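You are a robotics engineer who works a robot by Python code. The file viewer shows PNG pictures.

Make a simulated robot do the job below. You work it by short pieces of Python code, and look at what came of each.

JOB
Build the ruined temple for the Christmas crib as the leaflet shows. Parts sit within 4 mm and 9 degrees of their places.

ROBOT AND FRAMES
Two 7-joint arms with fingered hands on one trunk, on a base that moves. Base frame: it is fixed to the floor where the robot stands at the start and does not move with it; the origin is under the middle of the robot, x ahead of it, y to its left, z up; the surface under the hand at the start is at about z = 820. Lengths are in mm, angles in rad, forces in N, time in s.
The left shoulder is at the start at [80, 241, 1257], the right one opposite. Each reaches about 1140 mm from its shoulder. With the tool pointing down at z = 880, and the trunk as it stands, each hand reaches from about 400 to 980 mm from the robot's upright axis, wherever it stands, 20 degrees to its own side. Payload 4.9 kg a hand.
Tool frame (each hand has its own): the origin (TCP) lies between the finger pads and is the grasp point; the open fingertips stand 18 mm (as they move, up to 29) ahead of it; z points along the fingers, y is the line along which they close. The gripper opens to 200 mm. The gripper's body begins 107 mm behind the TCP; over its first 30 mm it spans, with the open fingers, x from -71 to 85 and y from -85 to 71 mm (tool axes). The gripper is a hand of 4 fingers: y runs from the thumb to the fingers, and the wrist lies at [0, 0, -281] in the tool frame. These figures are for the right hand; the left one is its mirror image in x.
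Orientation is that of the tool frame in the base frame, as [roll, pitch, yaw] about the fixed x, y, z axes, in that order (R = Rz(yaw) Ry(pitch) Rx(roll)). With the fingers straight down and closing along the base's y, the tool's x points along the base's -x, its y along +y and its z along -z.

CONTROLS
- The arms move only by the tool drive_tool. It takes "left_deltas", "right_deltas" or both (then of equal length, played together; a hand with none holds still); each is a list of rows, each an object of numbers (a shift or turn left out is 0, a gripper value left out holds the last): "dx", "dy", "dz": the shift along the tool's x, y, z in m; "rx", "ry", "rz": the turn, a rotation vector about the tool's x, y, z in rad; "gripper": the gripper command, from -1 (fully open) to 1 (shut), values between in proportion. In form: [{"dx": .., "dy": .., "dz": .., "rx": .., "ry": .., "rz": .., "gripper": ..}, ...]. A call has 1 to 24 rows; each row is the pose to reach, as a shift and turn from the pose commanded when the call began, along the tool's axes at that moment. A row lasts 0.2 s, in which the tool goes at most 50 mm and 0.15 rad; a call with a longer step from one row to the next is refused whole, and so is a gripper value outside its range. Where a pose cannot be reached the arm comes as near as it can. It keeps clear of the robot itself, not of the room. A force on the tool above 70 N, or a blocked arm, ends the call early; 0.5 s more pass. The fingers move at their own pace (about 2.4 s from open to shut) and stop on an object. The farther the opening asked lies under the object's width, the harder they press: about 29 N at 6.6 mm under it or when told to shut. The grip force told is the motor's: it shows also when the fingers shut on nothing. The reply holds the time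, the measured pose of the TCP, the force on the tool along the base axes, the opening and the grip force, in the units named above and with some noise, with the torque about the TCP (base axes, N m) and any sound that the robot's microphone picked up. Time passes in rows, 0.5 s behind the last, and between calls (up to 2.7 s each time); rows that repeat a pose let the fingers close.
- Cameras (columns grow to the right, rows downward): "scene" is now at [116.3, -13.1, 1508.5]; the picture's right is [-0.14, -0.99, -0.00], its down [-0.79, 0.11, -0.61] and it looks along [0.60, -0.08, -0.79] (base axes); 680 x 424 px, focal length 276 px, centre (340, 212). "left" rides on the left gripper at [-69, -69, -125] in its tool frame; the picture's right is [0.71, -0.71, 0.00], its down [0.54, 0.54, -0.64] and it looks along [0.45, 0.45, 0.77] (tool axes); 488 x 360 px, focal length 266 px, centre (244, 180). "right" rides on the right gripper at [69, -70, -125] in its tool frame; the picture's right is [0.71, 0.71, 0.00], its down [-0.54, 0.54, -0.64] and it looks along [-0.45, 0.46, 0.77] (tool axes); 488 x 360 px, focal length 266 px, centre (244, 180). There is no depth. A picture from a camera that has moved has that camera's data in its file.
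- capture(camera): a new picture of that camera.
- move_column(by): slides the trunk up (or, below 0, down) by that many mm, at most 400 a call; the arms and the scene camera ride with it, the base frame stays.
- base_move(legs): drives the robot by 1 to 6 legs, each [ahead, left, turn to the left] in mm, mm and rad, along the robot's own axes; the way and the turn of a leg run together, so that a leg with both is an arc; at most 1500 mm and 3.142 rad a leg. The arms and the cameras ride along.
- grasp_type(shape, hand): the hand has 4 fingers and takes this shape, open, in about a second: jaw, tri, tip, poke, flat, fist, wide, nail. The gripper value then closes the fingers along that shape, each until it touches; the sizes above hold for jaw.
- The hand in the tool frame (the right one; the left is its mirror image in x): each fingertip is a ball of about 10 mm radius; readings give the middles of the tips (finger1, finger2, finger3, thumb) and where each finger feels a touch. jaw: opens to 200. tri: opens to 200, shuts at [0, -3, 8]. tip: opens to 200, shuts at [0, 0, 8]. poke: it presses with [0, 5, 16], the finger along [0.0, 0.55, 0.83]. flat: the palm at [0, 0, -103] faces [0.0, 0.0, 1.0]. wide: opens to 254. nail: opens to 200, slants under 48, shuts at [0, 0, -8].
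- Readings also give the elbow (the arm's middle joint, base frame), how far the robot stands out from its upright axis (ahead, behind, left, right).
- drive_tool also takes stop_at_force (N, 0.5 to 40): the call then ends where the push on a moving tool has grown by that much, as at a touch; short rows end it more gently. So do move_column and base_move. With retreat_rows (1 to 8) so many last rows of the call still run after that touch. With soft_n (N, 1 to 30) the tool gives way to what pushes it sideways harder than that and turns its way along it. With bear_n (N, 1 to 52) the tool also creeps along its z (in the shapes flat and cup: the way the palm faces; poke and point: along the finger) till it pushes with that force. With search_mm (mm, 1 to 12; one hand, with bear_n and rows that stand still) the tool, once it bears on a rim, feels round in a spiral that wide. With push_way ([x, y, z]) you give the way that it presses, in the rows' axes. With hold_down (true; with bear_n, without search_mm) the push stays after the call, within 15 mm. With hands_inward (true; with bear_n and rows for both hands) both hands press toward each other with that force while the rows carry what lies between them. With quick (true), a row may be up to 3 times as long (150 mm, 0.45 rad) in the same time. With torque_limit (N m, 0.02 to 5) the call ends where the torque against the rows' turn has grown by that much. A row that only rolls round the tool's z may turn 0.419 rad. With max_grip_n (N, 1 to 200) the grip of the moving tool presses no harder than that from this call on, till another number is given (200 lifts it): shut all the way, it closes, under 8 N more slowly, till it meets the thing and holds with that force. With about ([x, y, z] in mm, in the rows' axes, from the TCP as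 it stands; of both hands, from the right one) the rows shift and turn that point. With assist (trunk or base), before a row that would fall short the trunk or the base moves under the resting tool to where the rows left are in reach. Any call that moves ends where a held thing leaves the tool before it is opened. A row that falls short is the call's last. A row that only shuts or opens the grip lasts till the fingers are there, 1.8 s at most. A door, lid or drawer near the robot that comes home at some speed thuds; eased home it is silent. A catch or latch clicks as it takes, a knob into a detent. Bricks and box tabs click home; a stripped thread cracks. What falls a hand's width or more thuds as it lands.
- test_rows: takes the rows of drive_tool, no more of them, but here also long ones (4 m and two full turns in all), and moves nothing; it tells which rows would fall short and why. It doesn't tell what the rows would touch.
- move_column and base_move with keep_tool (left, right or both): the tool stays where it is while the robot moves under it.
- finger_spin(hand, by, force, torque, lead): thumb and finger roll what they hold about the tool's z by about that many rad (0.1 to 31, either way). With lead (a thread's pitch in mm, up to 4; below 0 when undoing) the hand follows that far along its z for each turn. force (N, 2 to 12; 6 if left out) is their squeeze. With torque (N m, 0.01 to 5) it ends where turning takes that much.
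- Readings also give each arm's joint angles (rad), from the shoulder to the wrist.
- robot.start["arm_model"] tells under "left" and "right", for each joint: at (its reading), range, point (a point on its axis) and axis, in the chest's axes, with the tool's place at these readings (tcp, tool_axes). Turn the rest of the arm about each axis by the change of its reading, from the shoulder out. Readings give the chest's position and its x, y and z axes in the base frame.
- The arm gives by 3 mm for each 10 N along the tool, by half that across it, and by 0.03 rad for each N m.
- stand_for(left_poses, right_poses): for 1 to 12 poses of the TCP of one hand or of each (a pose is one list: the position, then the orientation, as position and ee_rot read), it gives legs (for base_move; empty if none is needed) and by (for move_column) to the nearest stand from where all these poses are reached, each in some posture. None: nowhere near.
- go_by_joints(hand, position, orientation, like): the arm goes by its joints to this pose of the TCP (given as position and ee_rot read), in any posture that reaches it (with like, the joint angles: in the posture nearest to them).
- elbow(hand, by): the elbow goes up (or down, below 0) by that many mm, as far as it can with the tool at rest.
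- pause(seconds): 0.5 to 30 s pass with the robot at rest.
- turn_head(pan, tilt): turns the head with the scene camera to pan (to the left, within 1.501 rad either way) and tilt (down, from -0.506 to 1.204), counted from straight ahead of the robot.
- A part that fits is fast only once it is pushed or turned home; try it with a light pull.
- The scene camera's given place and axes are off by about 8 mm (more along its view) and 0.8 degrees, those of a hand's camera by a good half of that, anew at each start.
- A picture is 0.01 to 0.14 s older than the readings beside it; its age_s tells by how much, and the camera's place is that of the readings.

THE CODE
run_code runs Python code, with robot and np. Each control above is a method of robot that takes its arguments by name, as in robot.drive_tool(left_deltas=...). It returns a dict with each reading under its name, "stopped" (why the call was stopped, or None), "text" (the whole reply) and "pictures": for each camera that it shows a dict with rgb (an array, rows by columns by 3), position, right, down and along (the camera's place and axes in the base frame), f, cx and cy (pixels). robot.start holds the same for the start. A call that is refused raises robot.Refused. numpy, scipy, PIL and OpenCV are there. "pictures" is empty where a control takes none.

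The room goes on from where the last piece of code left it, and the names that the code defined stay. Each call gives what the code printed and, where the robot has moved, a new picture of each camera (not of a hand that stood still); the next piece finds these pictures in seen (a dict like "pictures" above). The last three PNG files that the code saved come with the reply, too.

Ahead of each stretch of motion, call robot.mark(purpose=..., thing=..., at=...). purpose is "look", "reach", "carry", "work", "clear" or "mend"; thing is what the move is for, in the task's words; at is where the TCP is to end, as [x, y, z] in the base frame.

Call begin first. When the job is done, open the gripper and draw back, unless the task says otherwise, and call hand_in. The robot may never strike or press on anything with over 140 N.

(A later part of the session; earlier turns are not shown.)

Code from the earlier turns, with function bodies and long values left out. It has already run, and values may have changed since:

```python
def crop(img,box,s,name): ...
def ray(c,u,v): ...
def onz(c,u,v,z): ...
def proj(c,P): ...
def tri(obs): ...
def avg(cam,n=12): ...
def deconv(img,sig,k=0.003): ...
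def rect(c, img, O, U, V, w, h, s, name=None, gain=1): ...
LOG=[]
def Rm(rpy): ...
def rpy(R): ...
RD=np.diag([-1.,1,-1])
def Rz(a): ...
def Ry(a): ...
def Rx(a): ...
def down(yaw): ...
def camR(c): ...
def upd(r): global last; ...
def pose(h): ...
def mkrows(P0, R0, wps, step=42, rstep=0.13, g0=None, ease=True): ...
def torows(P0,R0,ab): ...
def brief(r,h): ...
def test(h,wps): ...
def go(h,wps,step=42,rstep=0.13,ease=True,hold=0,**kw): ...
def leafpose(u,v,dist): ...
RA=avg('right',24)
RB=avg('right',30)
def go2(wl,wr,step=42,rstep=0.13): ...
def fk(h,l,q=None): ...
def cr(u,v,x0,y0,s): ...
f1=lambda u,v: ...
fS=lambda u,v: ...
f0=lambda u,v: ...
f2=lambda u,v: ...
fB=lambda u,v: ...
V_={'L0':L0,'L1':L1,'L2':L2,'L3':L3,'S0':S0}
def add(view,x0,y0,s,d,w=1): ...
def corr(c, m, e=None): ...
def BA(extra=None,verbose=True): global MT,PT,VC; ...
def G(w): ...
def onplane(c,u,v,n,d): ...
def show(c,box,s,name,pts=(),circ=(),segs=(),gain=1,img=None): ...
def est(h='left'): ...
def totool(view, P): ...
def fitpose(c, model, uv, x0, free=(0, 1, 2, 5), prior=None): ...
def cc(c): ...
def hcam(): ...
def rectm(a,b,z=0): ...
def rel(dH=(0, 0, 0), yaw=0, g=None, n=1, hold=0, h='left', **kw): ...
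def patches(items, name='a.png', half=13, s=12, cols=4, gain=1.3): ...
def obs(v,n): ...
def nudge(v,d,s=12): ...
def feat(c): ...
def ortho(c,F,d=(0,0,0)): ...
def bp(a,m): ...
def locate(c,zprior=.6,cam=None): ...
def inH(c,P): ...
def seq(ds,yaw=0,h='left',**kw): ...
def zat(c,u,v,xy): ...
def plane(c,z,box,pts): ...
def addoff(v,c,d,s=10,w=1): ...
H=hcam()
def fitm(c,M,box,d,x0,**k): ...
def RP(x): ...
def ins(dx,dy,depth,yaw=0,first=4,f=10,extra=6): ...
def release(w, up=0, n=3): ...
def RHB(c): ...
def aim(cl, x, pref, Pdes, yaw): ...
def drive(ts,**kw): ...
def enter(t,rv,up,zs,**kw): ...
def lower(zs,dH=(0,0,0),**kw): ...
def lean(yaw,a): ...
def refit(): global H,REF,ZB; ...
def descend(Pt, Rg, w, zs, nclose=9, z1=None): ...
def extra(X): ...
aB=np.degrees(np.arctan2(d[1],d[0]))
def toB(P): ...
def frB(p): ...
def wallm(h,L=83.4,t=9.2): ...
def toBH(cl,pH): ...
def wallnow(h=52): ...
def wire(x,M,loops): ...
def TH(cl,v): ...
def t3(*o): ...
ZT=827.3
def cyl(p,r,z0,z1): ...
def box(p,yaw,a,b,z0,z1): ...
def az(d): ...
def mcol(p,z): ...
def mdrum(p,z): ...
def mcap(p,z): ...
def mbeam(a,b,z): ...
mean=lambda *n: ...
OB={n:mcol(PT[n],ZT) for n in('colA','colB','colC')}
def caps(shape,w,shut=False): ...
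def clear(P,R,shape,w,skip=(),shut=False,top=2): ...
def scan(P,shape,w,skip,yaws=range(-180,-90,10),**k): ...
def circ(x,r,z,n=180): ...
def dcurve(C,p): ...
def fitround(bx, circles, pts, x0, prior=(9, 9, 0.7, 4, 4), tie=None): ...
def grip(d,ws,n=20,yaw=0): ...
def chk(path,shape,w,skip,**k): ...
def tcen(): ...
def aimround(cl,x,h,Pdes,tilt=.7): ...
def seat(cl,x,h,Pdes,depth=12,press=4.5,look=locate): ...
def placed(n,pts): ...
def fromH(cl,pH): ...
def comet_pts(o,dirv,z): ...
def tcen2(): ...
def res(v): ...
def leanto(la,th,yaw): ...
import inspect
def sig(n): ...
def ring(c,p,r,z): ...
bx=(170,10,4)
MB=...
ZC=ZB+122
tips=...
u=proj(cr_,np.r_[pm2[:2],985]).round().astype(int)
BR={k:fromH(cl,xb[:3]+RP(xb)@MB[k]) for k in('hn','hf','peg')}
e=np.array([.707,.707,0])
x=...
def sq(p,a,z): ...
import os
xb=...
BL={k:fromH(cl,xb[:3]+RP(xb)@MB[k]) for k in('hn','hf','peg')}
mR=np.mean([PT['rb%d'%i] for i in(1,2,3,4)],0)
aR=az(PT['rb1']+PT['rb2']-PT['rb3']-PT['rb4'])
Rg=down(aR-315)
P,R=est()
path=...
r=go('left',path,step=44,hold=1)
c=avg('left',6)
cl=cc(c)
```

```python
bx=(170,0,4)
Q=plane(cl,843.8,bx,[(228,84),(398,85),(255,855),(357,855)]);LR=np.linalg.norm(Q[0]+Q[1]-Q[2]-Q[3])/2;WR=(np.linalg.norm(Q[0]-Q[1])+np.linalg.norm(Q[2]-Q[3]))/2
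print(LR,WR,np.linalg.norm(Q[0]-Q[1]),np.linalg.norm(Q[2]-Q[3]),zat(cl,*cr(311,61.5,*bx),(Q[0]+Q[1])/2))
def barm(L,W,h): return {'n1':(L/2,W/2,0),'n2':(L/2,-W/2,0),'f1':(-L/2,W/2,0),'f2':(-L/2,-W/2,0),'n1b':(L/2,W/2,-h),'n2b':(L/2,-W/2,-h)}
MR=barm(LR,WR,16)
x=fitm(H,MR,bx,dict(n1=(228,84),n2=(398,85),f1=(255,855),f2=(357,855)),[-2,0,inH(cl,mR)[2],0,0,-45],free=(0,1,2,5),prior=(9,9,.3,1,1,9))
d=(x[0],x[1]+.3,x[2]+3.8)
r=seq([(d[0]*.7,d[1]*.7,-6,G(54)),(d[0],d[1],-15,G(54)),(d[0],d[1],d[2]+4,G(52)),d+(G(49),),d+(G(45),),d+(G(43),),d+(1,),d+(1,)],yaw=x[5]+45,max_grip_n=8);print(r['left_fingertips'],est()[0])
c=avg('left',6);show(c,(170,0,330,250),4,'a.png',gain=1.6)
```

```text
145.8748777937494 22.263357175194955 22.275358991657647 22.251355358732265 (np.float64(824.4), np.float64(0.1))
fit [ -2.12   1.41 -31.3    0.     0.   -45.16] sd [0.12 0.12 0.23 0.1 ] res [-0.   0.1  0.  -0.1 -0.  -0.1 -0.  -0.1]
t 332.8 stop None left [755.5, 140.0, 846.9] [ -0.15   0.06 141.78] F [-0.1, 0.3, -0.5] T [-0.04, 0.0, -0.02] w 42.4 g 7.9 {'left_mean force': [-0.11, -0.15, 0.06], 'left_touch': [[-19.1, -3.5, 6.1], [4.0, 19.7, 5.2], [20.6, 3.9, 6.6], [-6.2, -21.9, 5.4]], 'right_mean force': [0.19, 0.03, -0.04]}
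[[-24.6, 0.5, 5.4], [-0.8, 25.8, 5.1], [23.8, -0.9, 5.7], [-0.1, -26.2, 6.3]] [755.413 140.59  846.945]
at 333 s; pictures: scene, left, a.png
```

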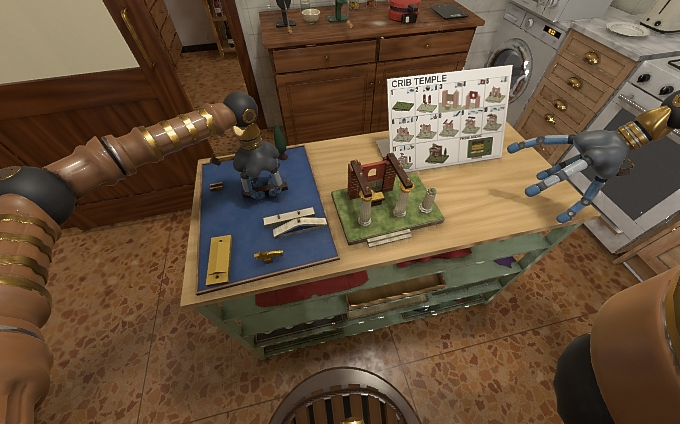

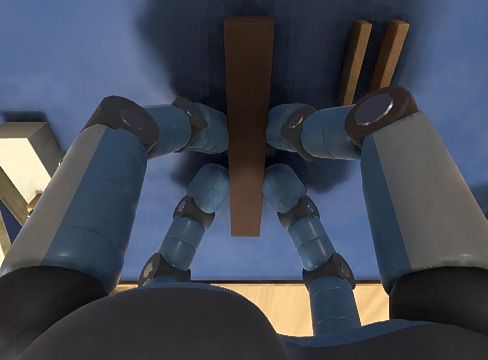

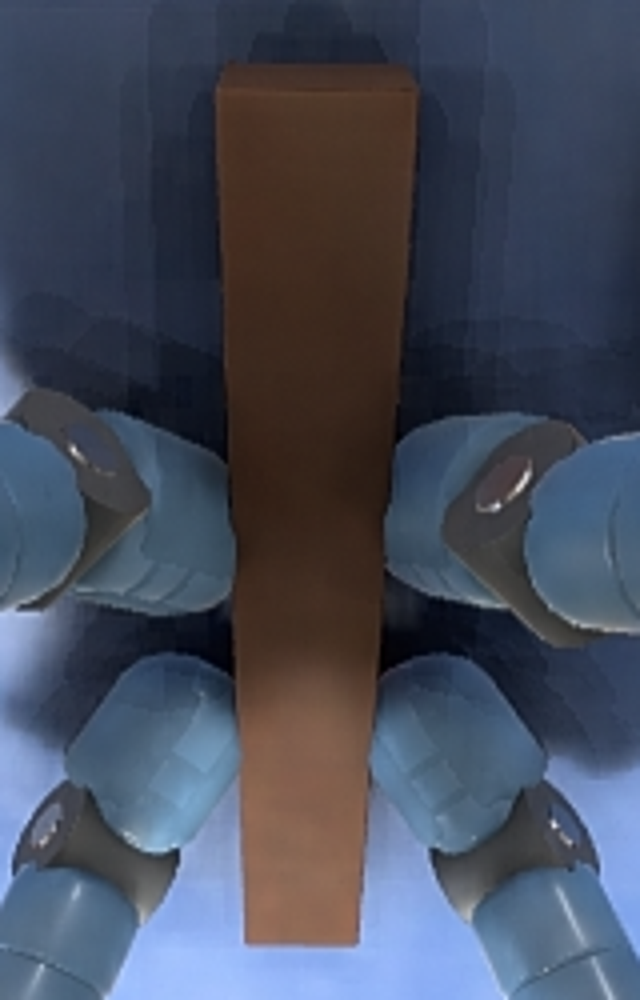

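```python
x=fitm(H,MR,bx,dict(n1=(216,91),n2=(419,91),f1=(245,944),f2=(358,944)),[0,0,-2,0,0,-45],free=(0,1,2,3,4,5),prior=(9,9,3,3,3,9))
pr=(PT['p1']+PT['p2'])/2;yawT=az(PT['p1']-PT['p2']);Rg=down(yawT-x[5]-360)
off=Rz(yawT-x[5])@[x[0],x[1],0];hv=np.r_[pr[:2]-off[:2],1021]
robot.mark(purpose='carry',thing='rear beam',at=[float(hv[0]),float(hv[1]),ZC+30])
P,R=est()
path=[(P+[0,0,40],R),((725,90,985),Rg),((695,-40,1045),Rg),(hv+[-3,30,22],Rg),(hv+[0,0,12],Rg),(hv,Rg)]
assert chk(path,'jaw',36,('rear',))>5
def room(path,pts,keys,skipn=3):
    P,R=pose('left');ab=mkrows(P,R,[p[:2] for p in path],step=10);from scipy.spatial import cKDTree
    T=cKDTree(np.vstack([OB[k] for k in keys]));m=[T.query(pts@(a[1]@RD).T+a[0])[0].min() for a in ab];print('load room',np.round(m).astype(int));return min(m[:-skipn])
assert room(path,box([0,0],x[5],146,22,-19,-2),('pierL','pierR','beamA*','beamB*','cyp','leaflet'))>15
r=go('left',path,step=38,rstep=.11,hold=1);print(r['left_fingertips'])
c=avg('left',8);cl=locate(c,1);V_['L28']=c;print(est()[0])
show(c,(100,0,340,250),4,'a.png',gain=1.4,pts=[proj(cl,tips[k]) for k in('c1','p1','c2','p2')]+[proj(cl,q['peg']) for q in(BL,BR)],segs=[proj(cl,sq(PT['p1'],15.6,ZC)),proj(cl,sq(PT['p2'],15.6,ZC))])
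cr_=avg('right',12);show(cr_,(u[0]-60,u[1]-35,u[0]+60,u[1]+45),9,'b.png',img=deconv(cr_['img'],.9),gain=1.4)
```

```text
fit [  0.61  -0.76  -4.38   0.78   0.2  -45.62] sd [0.17 0.16 0.71 1.1  0.44 0.09] res [-0.1 -0.2  0.   0.2 -0.   0.1  0.1 -0. ]
least room (17.0, 'holders', [755.0, 140.0, 853.0])
load room [125 124 124 124 125 128 131 135 138 142 146 151 152 147 143 138 129 120 112 103  95  88  80  74  68  62  56  52  47  43  41  37  36  36  36  35  35  35  35
  35  35  35  35  31  28  26  18  14]
t 336.1 stop None left [688.2, -192.6, 1021.1] [  0.03   0.06 141.78] F [0.0, 0.5, -1.4] T [0.01, -0.02, -0.03] w 42.4 g 8.3 {'left_touch': [[-19.2, -4.1, 5.0], [5.4, 20.1, 6.0], [19.3, 3.4, 5.5], [-5.7, -22.1, 5.9]]}
[[-24.0, 1.3, 4.6], [-0.9, 24.7, 6.3], [23.8, -0.9, 5.7], [-0.1, -26.2, 6.3]]
locate [ 1.93 -0.8  -0.62] n 7442 ncc 0.88
[ 687.789 -191.867 1021.105]
at 336 s; pictures: scene, left, a.png, b.png
```

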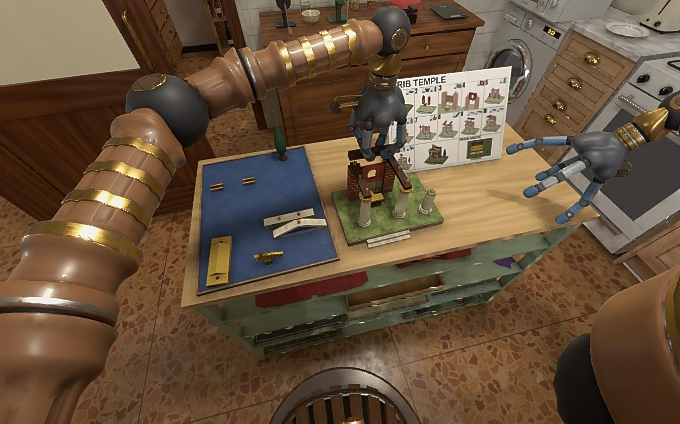

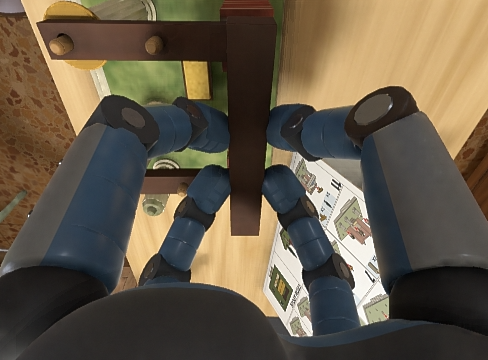

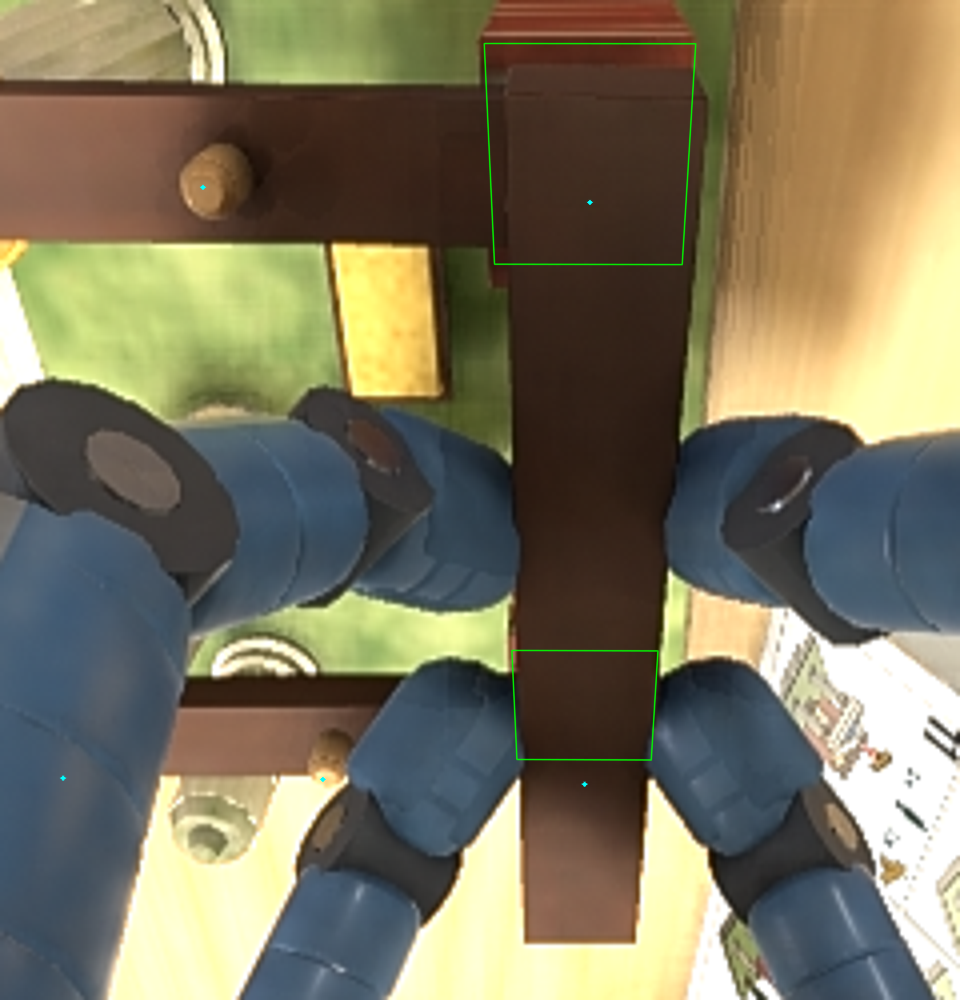

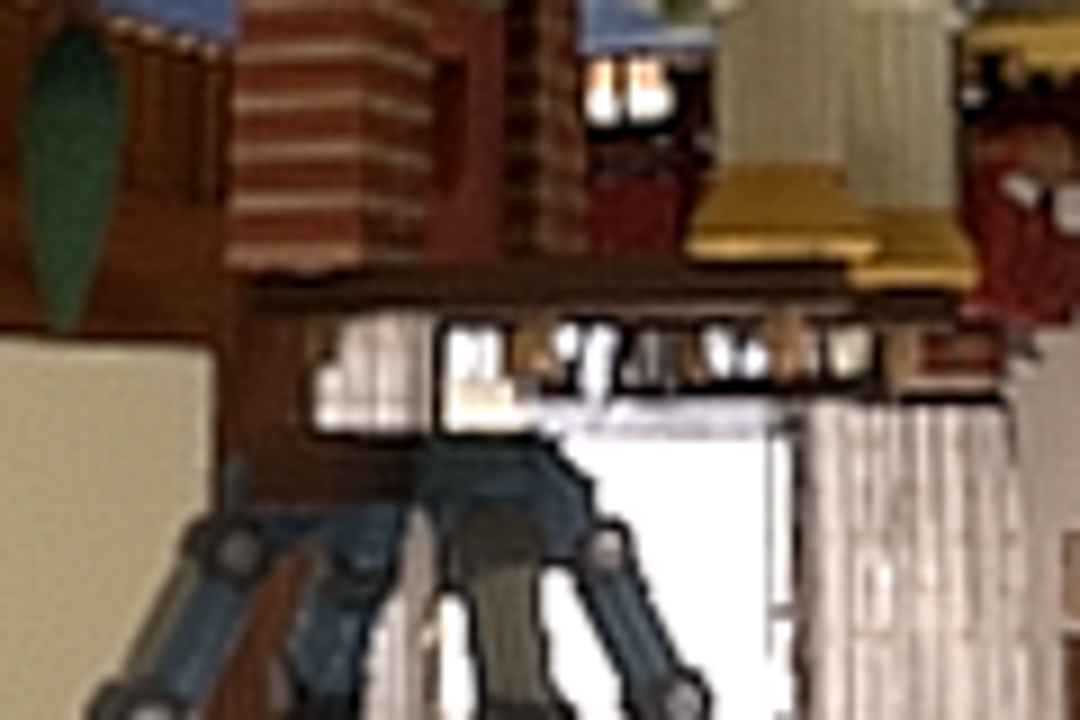

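```python
bx=(100,0,4)
x=fitm(H,MR,bx,dict(n1=(503,96),n2=(706,98),f1=(526,942),f2=(636,942)),x,free=(0,1,2,3,4,5),prior=(9,9,1,1.5,1,9))
pa=tips['p1']+[-.5,.6,0];pb=tips['p2']+[-.3,.5,0];Pd=(pa+pb)/2
t,rv,up=aim(cl,x,(0,0,-16.5),Pd,az(pa-pb))
robot.mark(purpose='work',thing='rear beam onto the pier pegs',at=[float(hv[0]),float(hv[1]),ZC+32])
r=drive([(t*[.8,.8,1]+up*6,rv*.7),(t+up*3.5,rv),(t+up*2,rv),(t-up*.5,rv),(t-up*4,rv),(t-up*4,rv),(t-up*4,rv)]);print(est()[0])
if r['left_mean force'][2]<1.5:
    dz=ZC+12+16.5-x[2]-est()[0][2]-3;print(dz)
    r=lower([dz*.3,dz*.6,dz*.85,dz,dz,dz]);print(est()[0])
c=avg('left',6);cl=locate(c,1);show(c,(100,0,340,250),4,'a.png',gain=1.4,segs=[proj(cl,sq(PT['p1'],15.6,ZC)),proj(cl,sq(PT['p2'],15.6,ZC))])
cr_=avg('right',12);show(cr_,(u[0]-60,u[1]-35,u[0]+60,u[1]+45),9,'b.png',img=deconv(cr_['img'],.9),gain=1.4)
```

```text
fit [ -0.01  -0.62  -4.75   0.93  -0.24 -45.97] sd [0.16 0.14 0.57 0.92 0.36 0.09] res [-0.  -0.1 -0.   0.1 -0.3  0.   0.4 -0. ]
shift [ 1.5  -0.46 -9.42] turn [-0.64  0.9   0.84]
t 337.6 stop None left [686.5, -190.4, 1008.6] [ -0.49   0.92 142.64] F [1.0, 0.1, 3.9] T [0.01, -0.01, -0.03] w 42.5 g 8.1 {'left_mean force': [0.64, -0.09, 2.92], 'left_touch': [[-18.5, -4.4, 4.8], [3.8, 20.5, 5.4], [20.5, 3.3, 5.1], [-5.0, -21.7, 5.6]], 'right_mean force': [0.07, 0.0, 0.02]}
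[ 686.461 -190.136 1008.966]
locate [ 0.02 -0.31 -0.4 ] n 7830 ncc 0.88
at 338 s; pictures: scene, left, a.png, b.png
```

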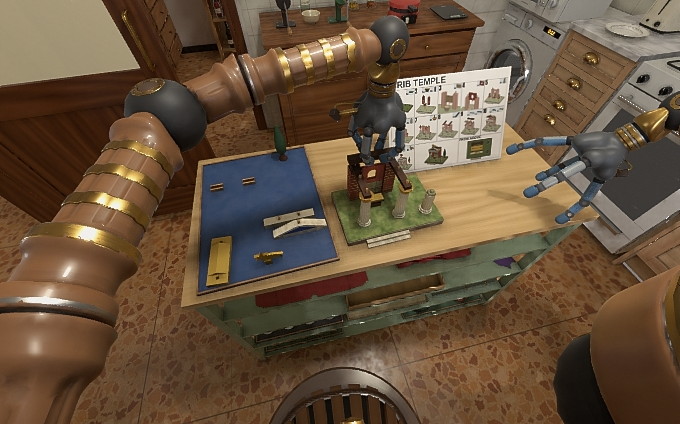

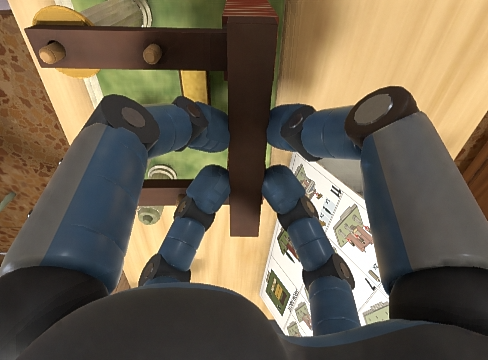

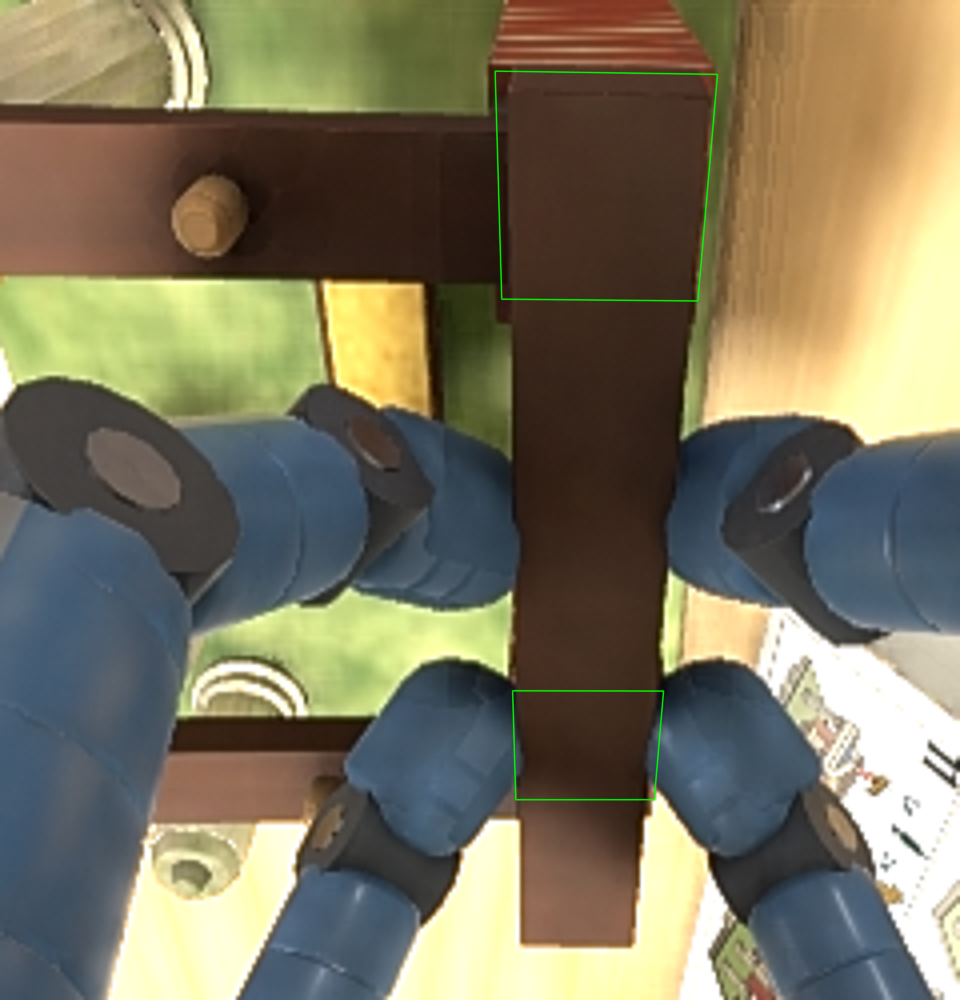

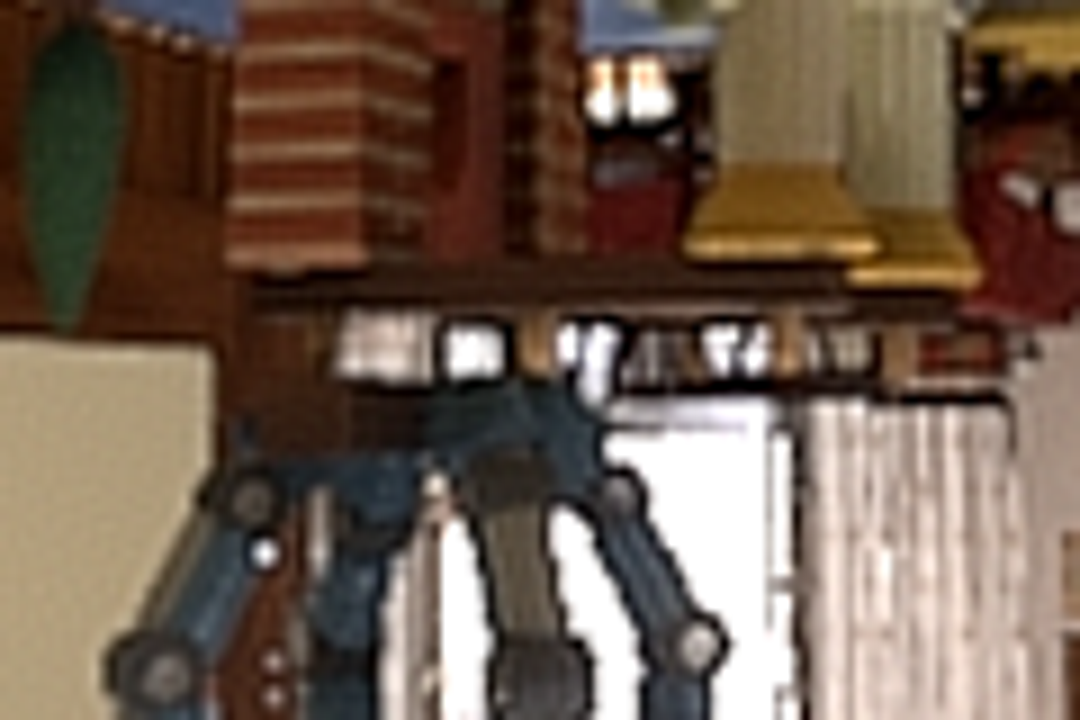

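```python
x=fitm(H,MR,bx,dict(n1=(507,93),n2=(710,96),f1=(522,945),f2=(633,945)),x,free=(0,1,2,3,4,5),prior=(9,9,1,1.5,1,9))
for s_,p_ in((55.15,pa),(-55.15,pb)):
    q=fromH(cl,x[:3]+RP(x)@[s_,0,-16.5]);print(q,q-p_)
c=avg('left',12)
show(c,(205,0,295,90),10,'a.png',gain=2.2,segs=[proj(cl,sq(pa,15.6,ZC))])
show(c,(205,150,285,245),10,'b.png',gain=1.8,segs=[proj(cl,sq(pb,15.6,ZC))])
```

```text
fit [  0.22  -0.68  -4.42   1.28   0.19 -46.41] sd [0.16 0.14 0.56 0.92 0.36 0.09] res [ 0.  -0.2 -0.   0.2 -0.2 -0.   0.3 -0.1]
[ 680.814 -134.773  987.557] [-1.246  0.631 -2.272]
[ 692.709 -244.426  988.414] [-2.154  0.63  -1.414]
at 338 s; pictures: a.png, b.png
```

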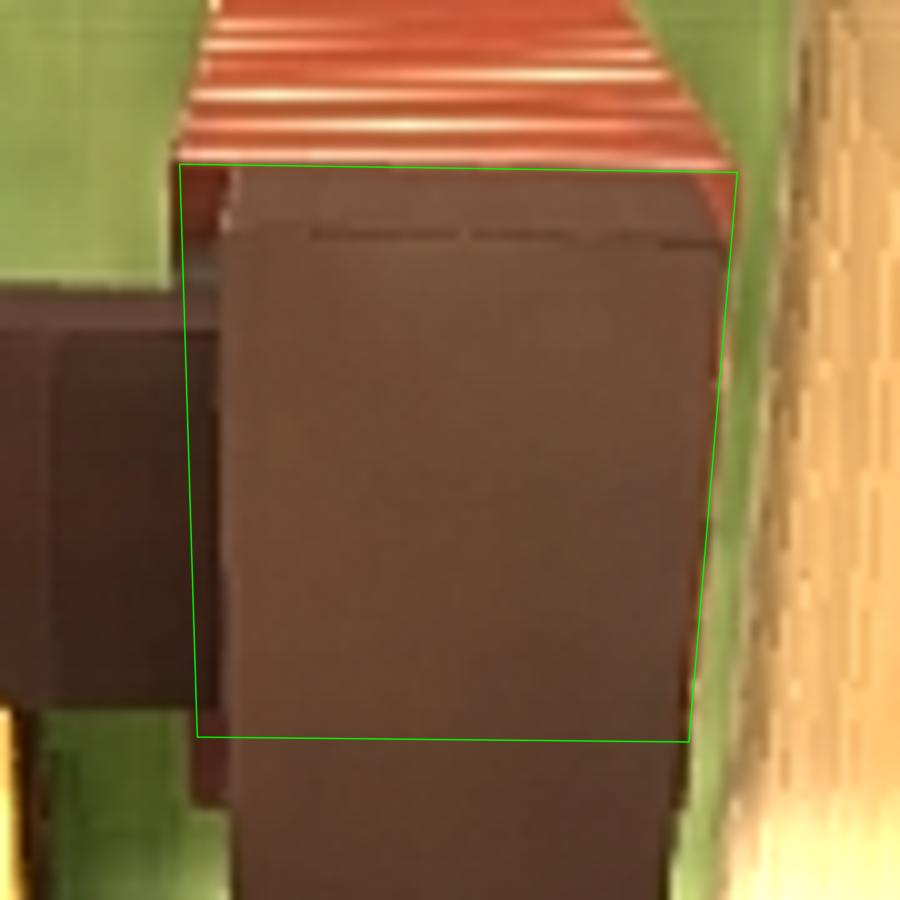

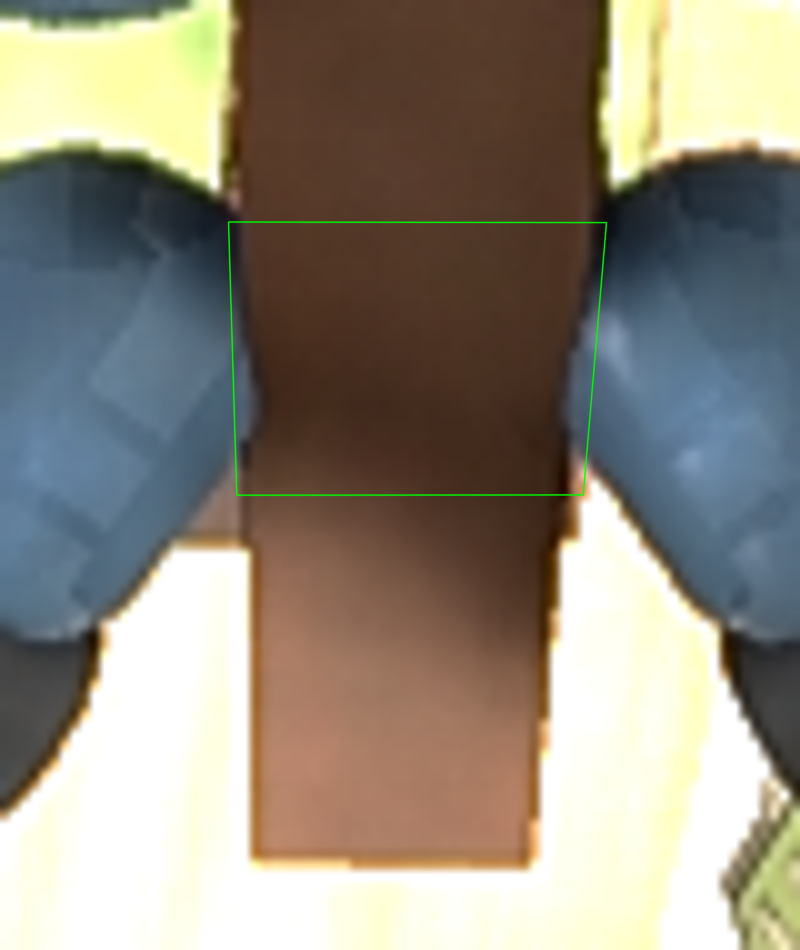

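```python
v=RHB(cl)@[1.5,-.5,0];up=RHB(cl)@[0,0,1.];rv=up*np.radians(.4)
r=drive([(up*1.5+v*.4,rv*.5),(up*2+v,rv),(up*1+v,rv),(-up*1+v,rv),(-up*2.5+v,rv),(-up*2.5+v,rv),(-up*2.5+v,rv)]);print(est()[0])
if r['left_mean force'][2]<1.5:
    dz=ZC+12+16.5-x[2]-est()[0][2]-3;print(dz)
    r=lower([dz*.3,dz*.6,dz*.85,dz,dz,dz]);print(est()[0])
c=avg('left',6);cl=locate(c,1);show(c,(100,0,340,250),4,'a.png',gain=1.4,segs=[proj(cl,sq(pa,15.6,ZC)),proj(cl,sq(pb,15.6,ZC))])
cr_=avg('right',12);show(cr_,(u[0]-60,u[1]-35,u[0]+60,u[1]+45),9,'b.png',img=deconv(cr_['img'],.9),gain=1.4)
```

```text
t 339.3 stop None left [687.5, -190.6, 1004.4] [ -0.61   0.92 143.1 ] F [-0.8, -0.6, 0.0] T [-0.03, -0.02, 0.02] w 42.5 g 8.0 {'left_mean force': [0.4, -0.48, -0.35], 'left_touch': [[-18.9, -4.2, 4.8], [3.6, 19.9, 4.3], [19.6, 5.0, 5.0], [-4.6, -22.0, 5.8]], 'right_mean force': [0.15, 0.34, 0.23]}
[ 687.725 -190.174 1003.998]
-9.252632076737086
t 340.5 stop None left [687.5, -191.9, 997.2] [ -0.61   0.92 143.1 ] F [0.3, -0.4, 2.7] T [0.03, 0.03, -0.01] w 42.6 g 7.9 {'left_mean force': [0.12, -0.86, 2.52], 'left_touch': [[-19.8, -4.4, 4.7], [4.9, 19.4, 4.4], [19.7, 6.0, 4.8], [-4.8, -21.8, 6.0]], 'right_mean force': [0.11, 0.34, 0.09]}
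[ 686.975 -190.924  996.898]
locate [ 1.29 -1.42  0.02] n 7635 ncc 0.92
at 341 s; pictures: scene, left, a.png, b.png
```

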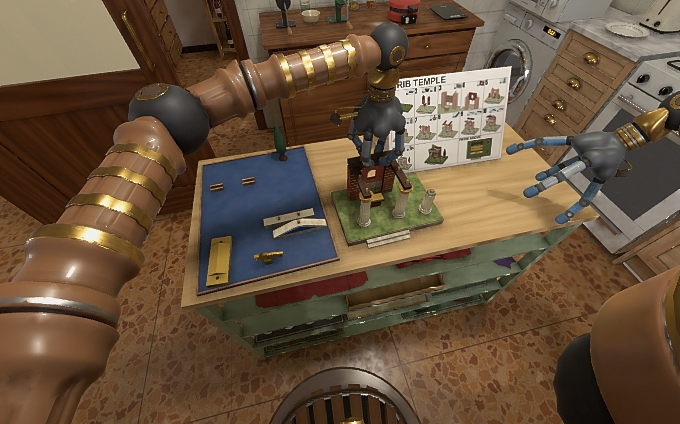

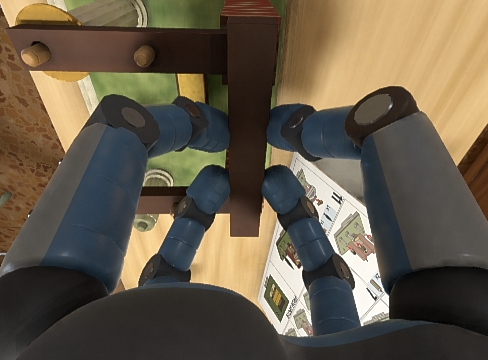

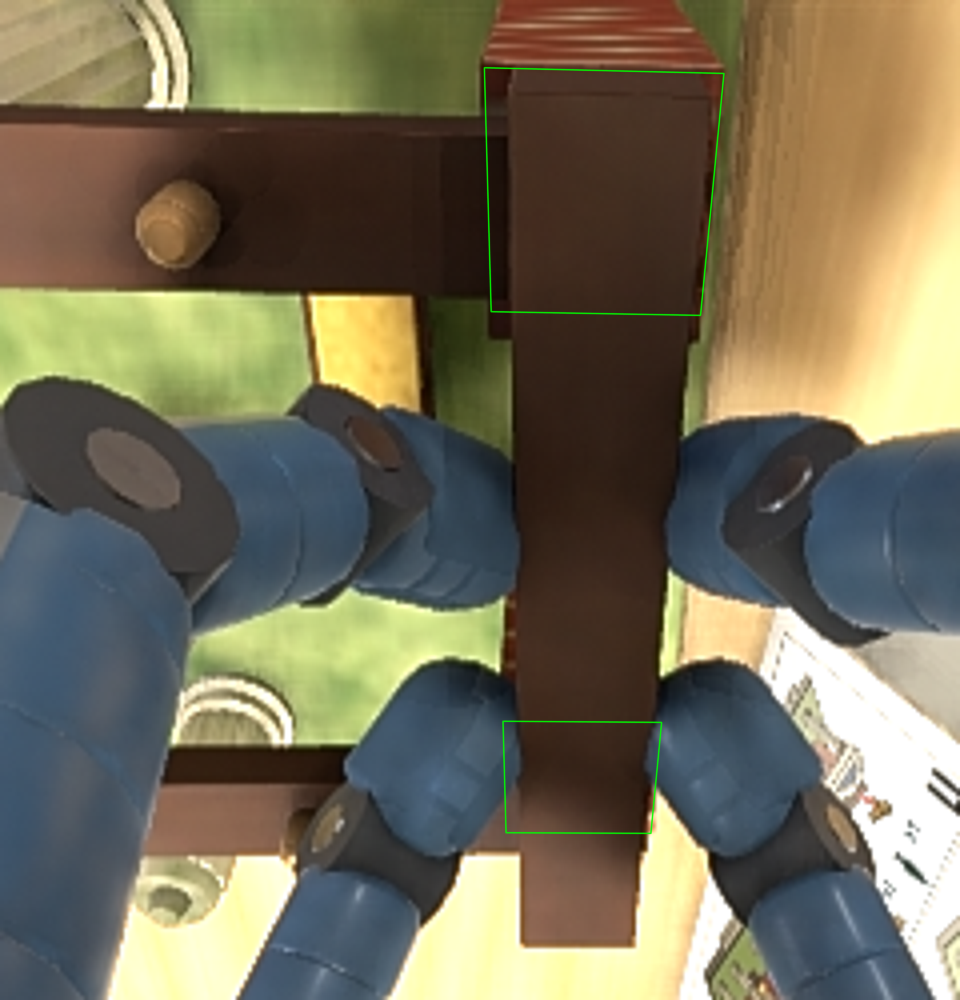

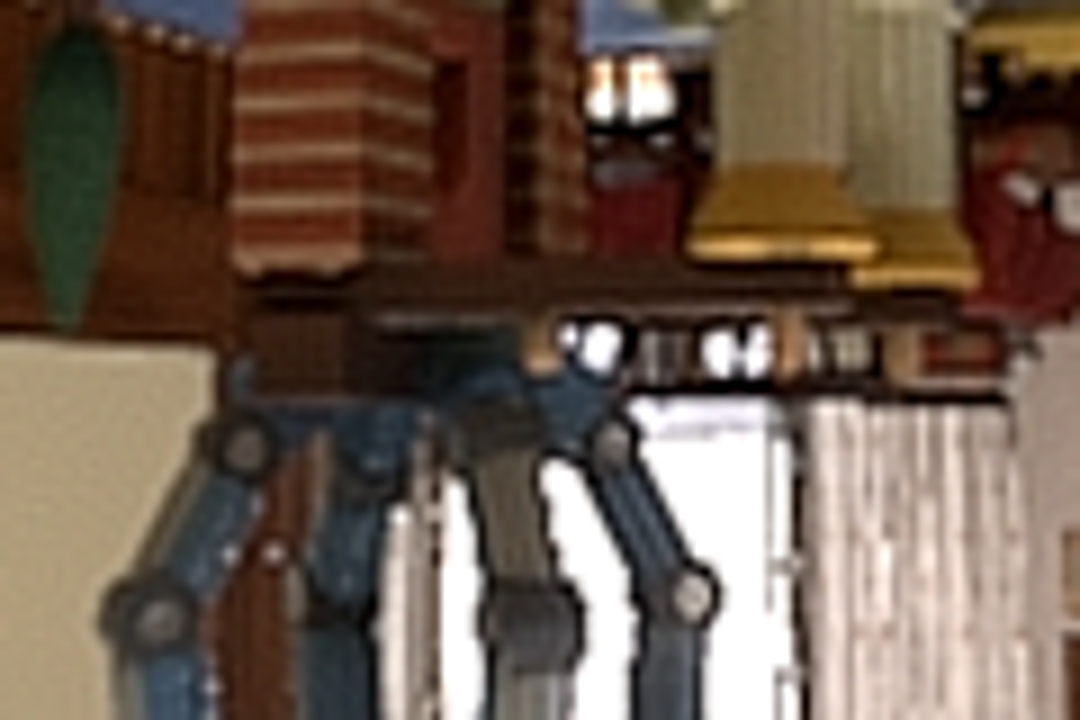

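```python
r=lower([-1.5,-2.5,-2.5,-2.5]);print(est()[0])
Rt=Rz(aB-90);ZS=ZC+11.5
placed('rear',box(pr,aB,146,22.3,ZS,ZS+17))
mC=np.mean([PT['ar%d'%i] for i in(1,2,3,4)],0);aC=az(PT['arp2']-PT['arp1']);print(mC,aC,(PT['arp2']+PT['arp1'])/2,az(PT['ar1']+PT['ar2']-PT['ar3']-PT['ar4']))
c25=locate(V_['L25'],1);rr=plane(c25,ZT,(330,25,8),[(112,100),(70,330),(20,520)]);print(rr)
OB['rimR']=box(rr[1]+[0,-3,0],aB-90,300,6,ZT,ZT+4)
Rg=down(96.7-270)
print(clear(np.r_[mC[:2],ZT+22],Rg,'tip',168,('arch',),top=4),clear(np.r_[mC[:2],ZT+22],Rg,'tip',150,('arch',),shut=True,top=4))
pcn=(PT['c1']+PT['c2'])/2
for sh in(False,True): print(clear(np.r_[pcn[:2],ZS+22],Rg,'tip',150,(),shut=sh,top=4))
for e_ in LOG:
    if e_['left_shape']=='tip': print(e_['clock'],e_['left_width'],e_['left_grasp_force'],e_['left_fingertips'][0],e_['left_fingertips'][1],end=' | ') if e_['clock']<130 else None
```

```text
t 341.4 stop None left [687.9, -191.8, 996.7] [ -0.49   0.92 143.1 ] F [0.1, -1.8, 6.5] T [-0.03, 0.0, 0.01] w 42.7 g 7.9 {'left_mean force': [-0.19, -1.47, 6.44], 'left_touch': [[-18.9, -5.5, 4.5], [4.3, 19.8, 5.2], [19.2, 4.8, 5.1], [-5.4, -22.4, 5.6]], 'right_mean force': [-0.02, 0.12, -0.02]}
[ 687.849 -190.823  996.666]
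[628.458  71.023 845.959] 97.09289125848969 [628.836  70.912 856.767] 96.77607106744499
locate [ 1.43  0.68 -0.98] n 15939 ncc 0.83
[[583.551 -40.144 827.3  ]
 [612.86  -35.318 827.3  ]
 [640.456 -33.126 827.3  ]]
[(0.3, 'rimR'), (18.9, 'ped'), (23.3, 'comet'), (65.6, 'roof')] [(7.1, 'rimR'), (19.0, 'ped'), (19.1, 'comet'), (74.4, 'roof')]
[(13.3, 'beamA*'), (13.9, 'beamB*'), (15.1, 'capA*'), (15.1, 'capB*')]
[(-7.7, 'rear*'), (13.3, 'beamA*'), (13.9, 'beamB*'), (15.1, 'capA*')]
19.7 189.4 0.0 [-136.3, 0.5, -4.6] [-0.3, 109.2, 8.7] | 22.7 63.2 0.1 [-143.8, -0.3, -12.3] [-0.3, 35.1, 6.9] | 24.1 49.6 20.5 [-125.8, 0.4, 1.5] [1.7, 28.5, 6.4] | 28.5 49.6 20.1 [-122.7, 1.1, 3.8] [0.1, 28.9, 5.8] | 29.6 49.6 19.6 [-122.7, 1.1, 3.8] [0.1, 28.9, 5.8] | 31.4 49.7 20.3 [-122.7, 1.1, 3.8] [0.1, 28.9, 5.8] | 32.9 50.4 20.1 [-122.7, 1.1, 3.8] [0.1, 28.9, 5.8] | 33.8 50.2 20.0 [-122.7, 1.1, 3.8] [0.1, 28.9, 5.8] | 34.8 48.5 20.1 [-122.7, 1.1, 3.8] [0.1, 28.9, 5.8] | 35.6 49.2 29.1 [-122.7, 1.1, 3.8] [0.5, 27.8, 5.7] | 37.1 48.9 29.0 [-122.7, 1.1, 3.8] [0.5, 20.8, 2.1] | 38.0 47.3 29.2 [-122.7, 1.1, 3.8] [-0.7, 20.1, 3.0] | 38.9 46.5 28.9 [-122.7, 1.1, 3.8] [-1.2, 20.6, 2.2] | 39.6 46.5 29.0 [-122.7, 1.1, 3.8] [0.1, 20.1, 3.9] | 41.7 46.6 29.2 [-122.7, 1.1, 3.8] [-1.8, 20.7, 2.7] | 44.4 86.8 0.1 [-145.8, 0.6, -13.1] [-0.8, 52.6, 8.2] | 46.7 76.0 0.1 [-145.8, 0.6, -13.1] [0.2, 48.7, 8.1] | 100.5 191.0 0.0 [-141.3, -0.1, -10.0] [0.9, 108.0, 9.4] | 104.2 28.8 0.1 [-144.9, -0.6, -12.8] [-0.4, 30.3, 9.8] | 106.8 7.0 8.9 [-125.7, 0.5, 0.7] [-0.1, 12.7, 7.9] | 107.9 7.0 9.1 [-116.2, -0.2, 5.1] [-0.1, 12.7, 7.9] | 112.1 6.9 9.0 [-116.2, -0.2, 5.1] [-0.1, 12.7, 7.9] | 113.9 6.9 8.9 [-116.2, -0.2, 5.1] [-0.3, 10.9, 7.5] | 115.6 6.5 8.7 [-116.2, -0.2, 5.1] [-0.1, 10.6, 6.2] | 117.3 7.2 23.4 [-116.2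, -0.2, 5.1] [-0.1, 10.1, 6.1] | 118.3 7.2 24.0 [-116.2, -0.2, 5.1] [-0.1, 10.1, 6.1] | 119.8 7.2 23.8 [-116.2, -0.2, 5.1] [-0.1, 10.1, 6.1] | 123.2 6.5 24.5 [-116.2, -0.2, 5.1] [-0.1, 10.1, 6.1] | 125.1 31.2 0.1 [-145.1, 0.4, -11.9] [-0.1, 24.9, 8.4] | 129.2 33.4 0.1 [-144.7, -0.1, -11.0] [0.2, 27.2, 8.4] |
at 341 s; pictures: scene
```

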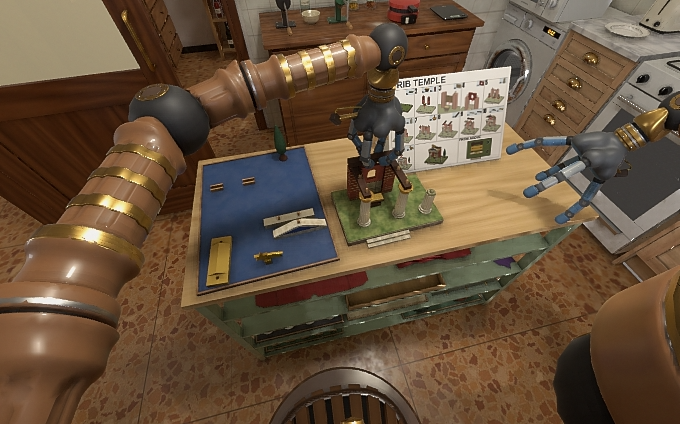

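```python
aC=96.8;Rg=down(aC-315);nC=Rz(aC-90)[:,0];mC=(PT['arp2']+PT['arp1'])/2;mC[2]=846
pD=mC+nC*9
print(clear(np.r_[pD[:2],846+19],Rg,'jaw',10,('arch',)),clear(np.r_[(mC+nC*35)[:2],ZT+21],Rg,'jaw',58,('arch',)))
robot.mark(purpose='clear',thing='rear beam',at=[688,-191,1035])
r=seq([(0,0,2,G(52)),(0,0,4,G(52)),(0,0,5,G(52))])
robot.mark(purpose='reach',thing='architrave',at=[float(pD[0]),float(pD[1]),865.])
P,R=est()
path=[(P+[0,0,22],R,G(52)),(P+[-3,25,42],R,G(40)),((665,-30,1035),Rg,G(14)),((645,60,950),Rg,G(10)),((pD[0]+3,pD[1],910),Rg,G(10)),((pD[0]+1,pD[1],887),Rg,G(10))]
assert chk(path,'jaw',50,('rear*','arch','ped'))>3 and chk(path,'jaw',10,('rear*','arch'))>3
r=go('left',path,step=44,hold=1)
c=avg('left',6);cl=cc(c);V_['L29']=c;print(est()[0],inH(cl,mC),r['left_fingertips'])
show(c,(130,0,330,240),4,'a.png',gain=1.1,pts=[proj(cl,PT[k]) for k in('ar1','ar2','ar3','ar4','arp1','arp2','ped')])
```

```text
[(5.4, 'ped'), (77.7, 'rimR')] [(10.8, 'ped'), (55.3, 'rimR')]
t 342.5 stop None left [687.3, -190.7, 997.1] [ -0.61   0.92 143.1 ] F [-0.2, 0.3, 1.1] T [0.03, 0.01, 0.01] w 51.1 g 0.1 {}
least room (13.7, 'beamA*', [687.0, -191.0, 1003.0])
least room (18.2, 'ped', [639.0, 72.0, 887.0])
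t 345.1 stop None left [637.7, 73.2, 888.3] [  0.03  -0.11 141.9 ] F [0.7, -1.0, -0.1] T [0.0, -0.02, -0.04] w 10.3 g 0.0 {}
[637.939  73.611 888.402] [  5.403   8.233 -42.518] [[-15.4, 0.4, 8.1], [-1.3, 14.2, 8.0], [15.5, -0.1, 8.1], [-0.7, -15.1, 8.4]]
at 345 s; pictures: scene, left, a.png
```

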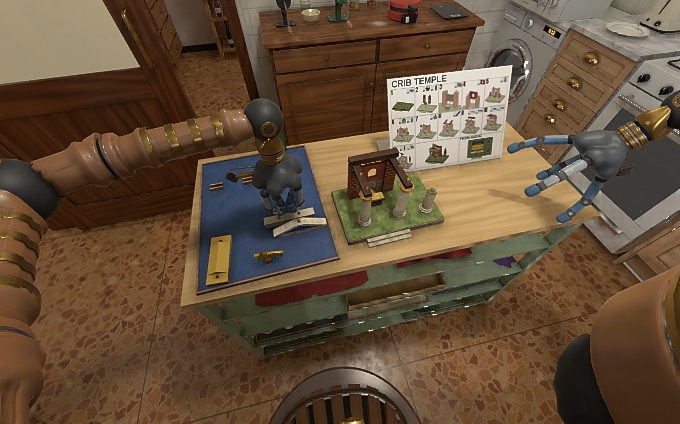

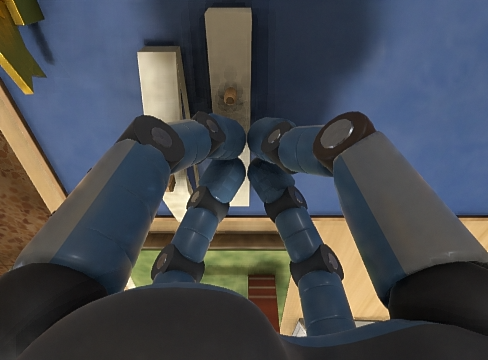

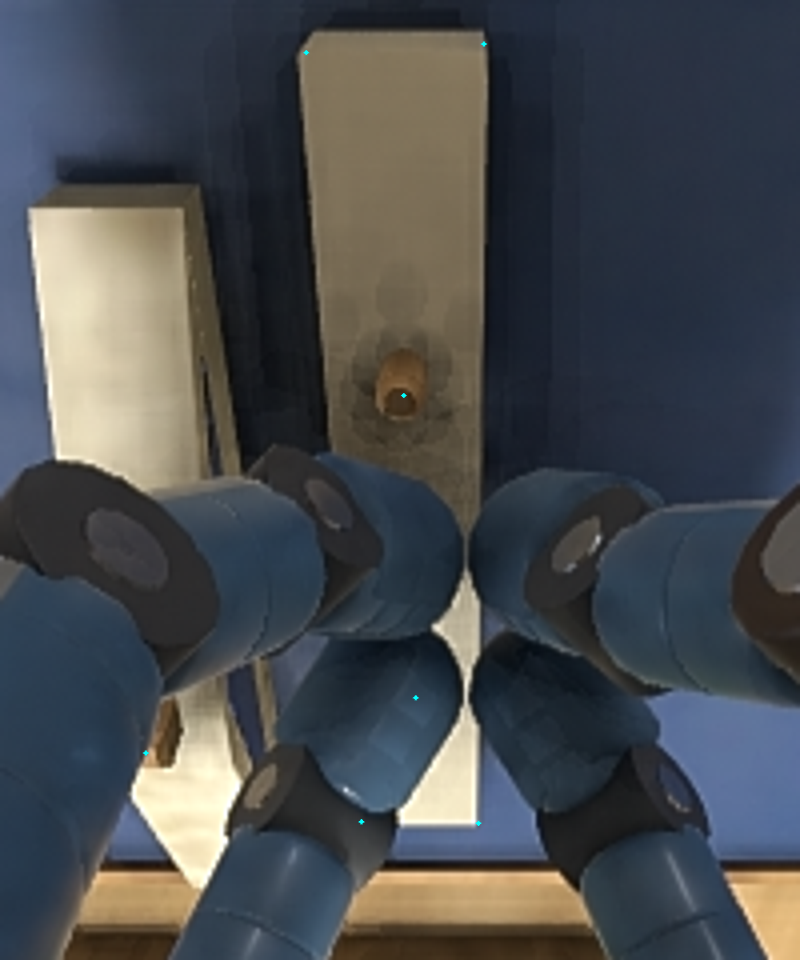

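```python
d=np.array([-1.8,1.2,-24.3])
r=seq([(d[0]*.7,d[1]*.7,-7),(d[0],d[1],-15),(d[0],d[1],-20.5),(d[0],d[1],-23),tuple(d),tuple(d),tuple(d)]);print(est()[0])
fz=r['left_mean force'][2];k=(fz-3.5)/2.2 if fz>.8 else -2.2
assert fz<12
robot.mark(purpose='work',thing='slide the architrave clear of the pediment',at=[float(pD[0]+35),float(pD[1]+4),865.])
r=seq([tuple(-e*s+[0,0,k]) for s in(0,3,10,19,28,34,36)]);print(est()[0])
c=avg('left',4);show(c,(130,0,330,240),4,'a.png',gain=1.1)
```

```text
t 347.0 stop None left [638.6, 69.7, 866.5] [  0.09  -0.17 141.9 ] F [-2.1, 0.6, 10.3] T [0.01, 0.09, 0.0] w 10.8 g 0.0 {'left_mean force': [-1.6, 0.46, 9.83], 'left_touch': [[-12.2, -1.2, 18.2], [0.3, 12.2, 18.5], None, None], 'right_mean force': [-0.25, 0.04, 0.26]}
[638.851  70.9   866.902]
t 348.7 stop None left [673.5, 73.4, 866.1] [  0.03  -0.11 141.9 ] F [-0.2, -0.3, 0.2] T [0.02, 0.01, 0.0] w 10.5 g 0.1 {}
[673.439  74.661 866.702]
at 349 s; pictures: scene, left, a.png
```

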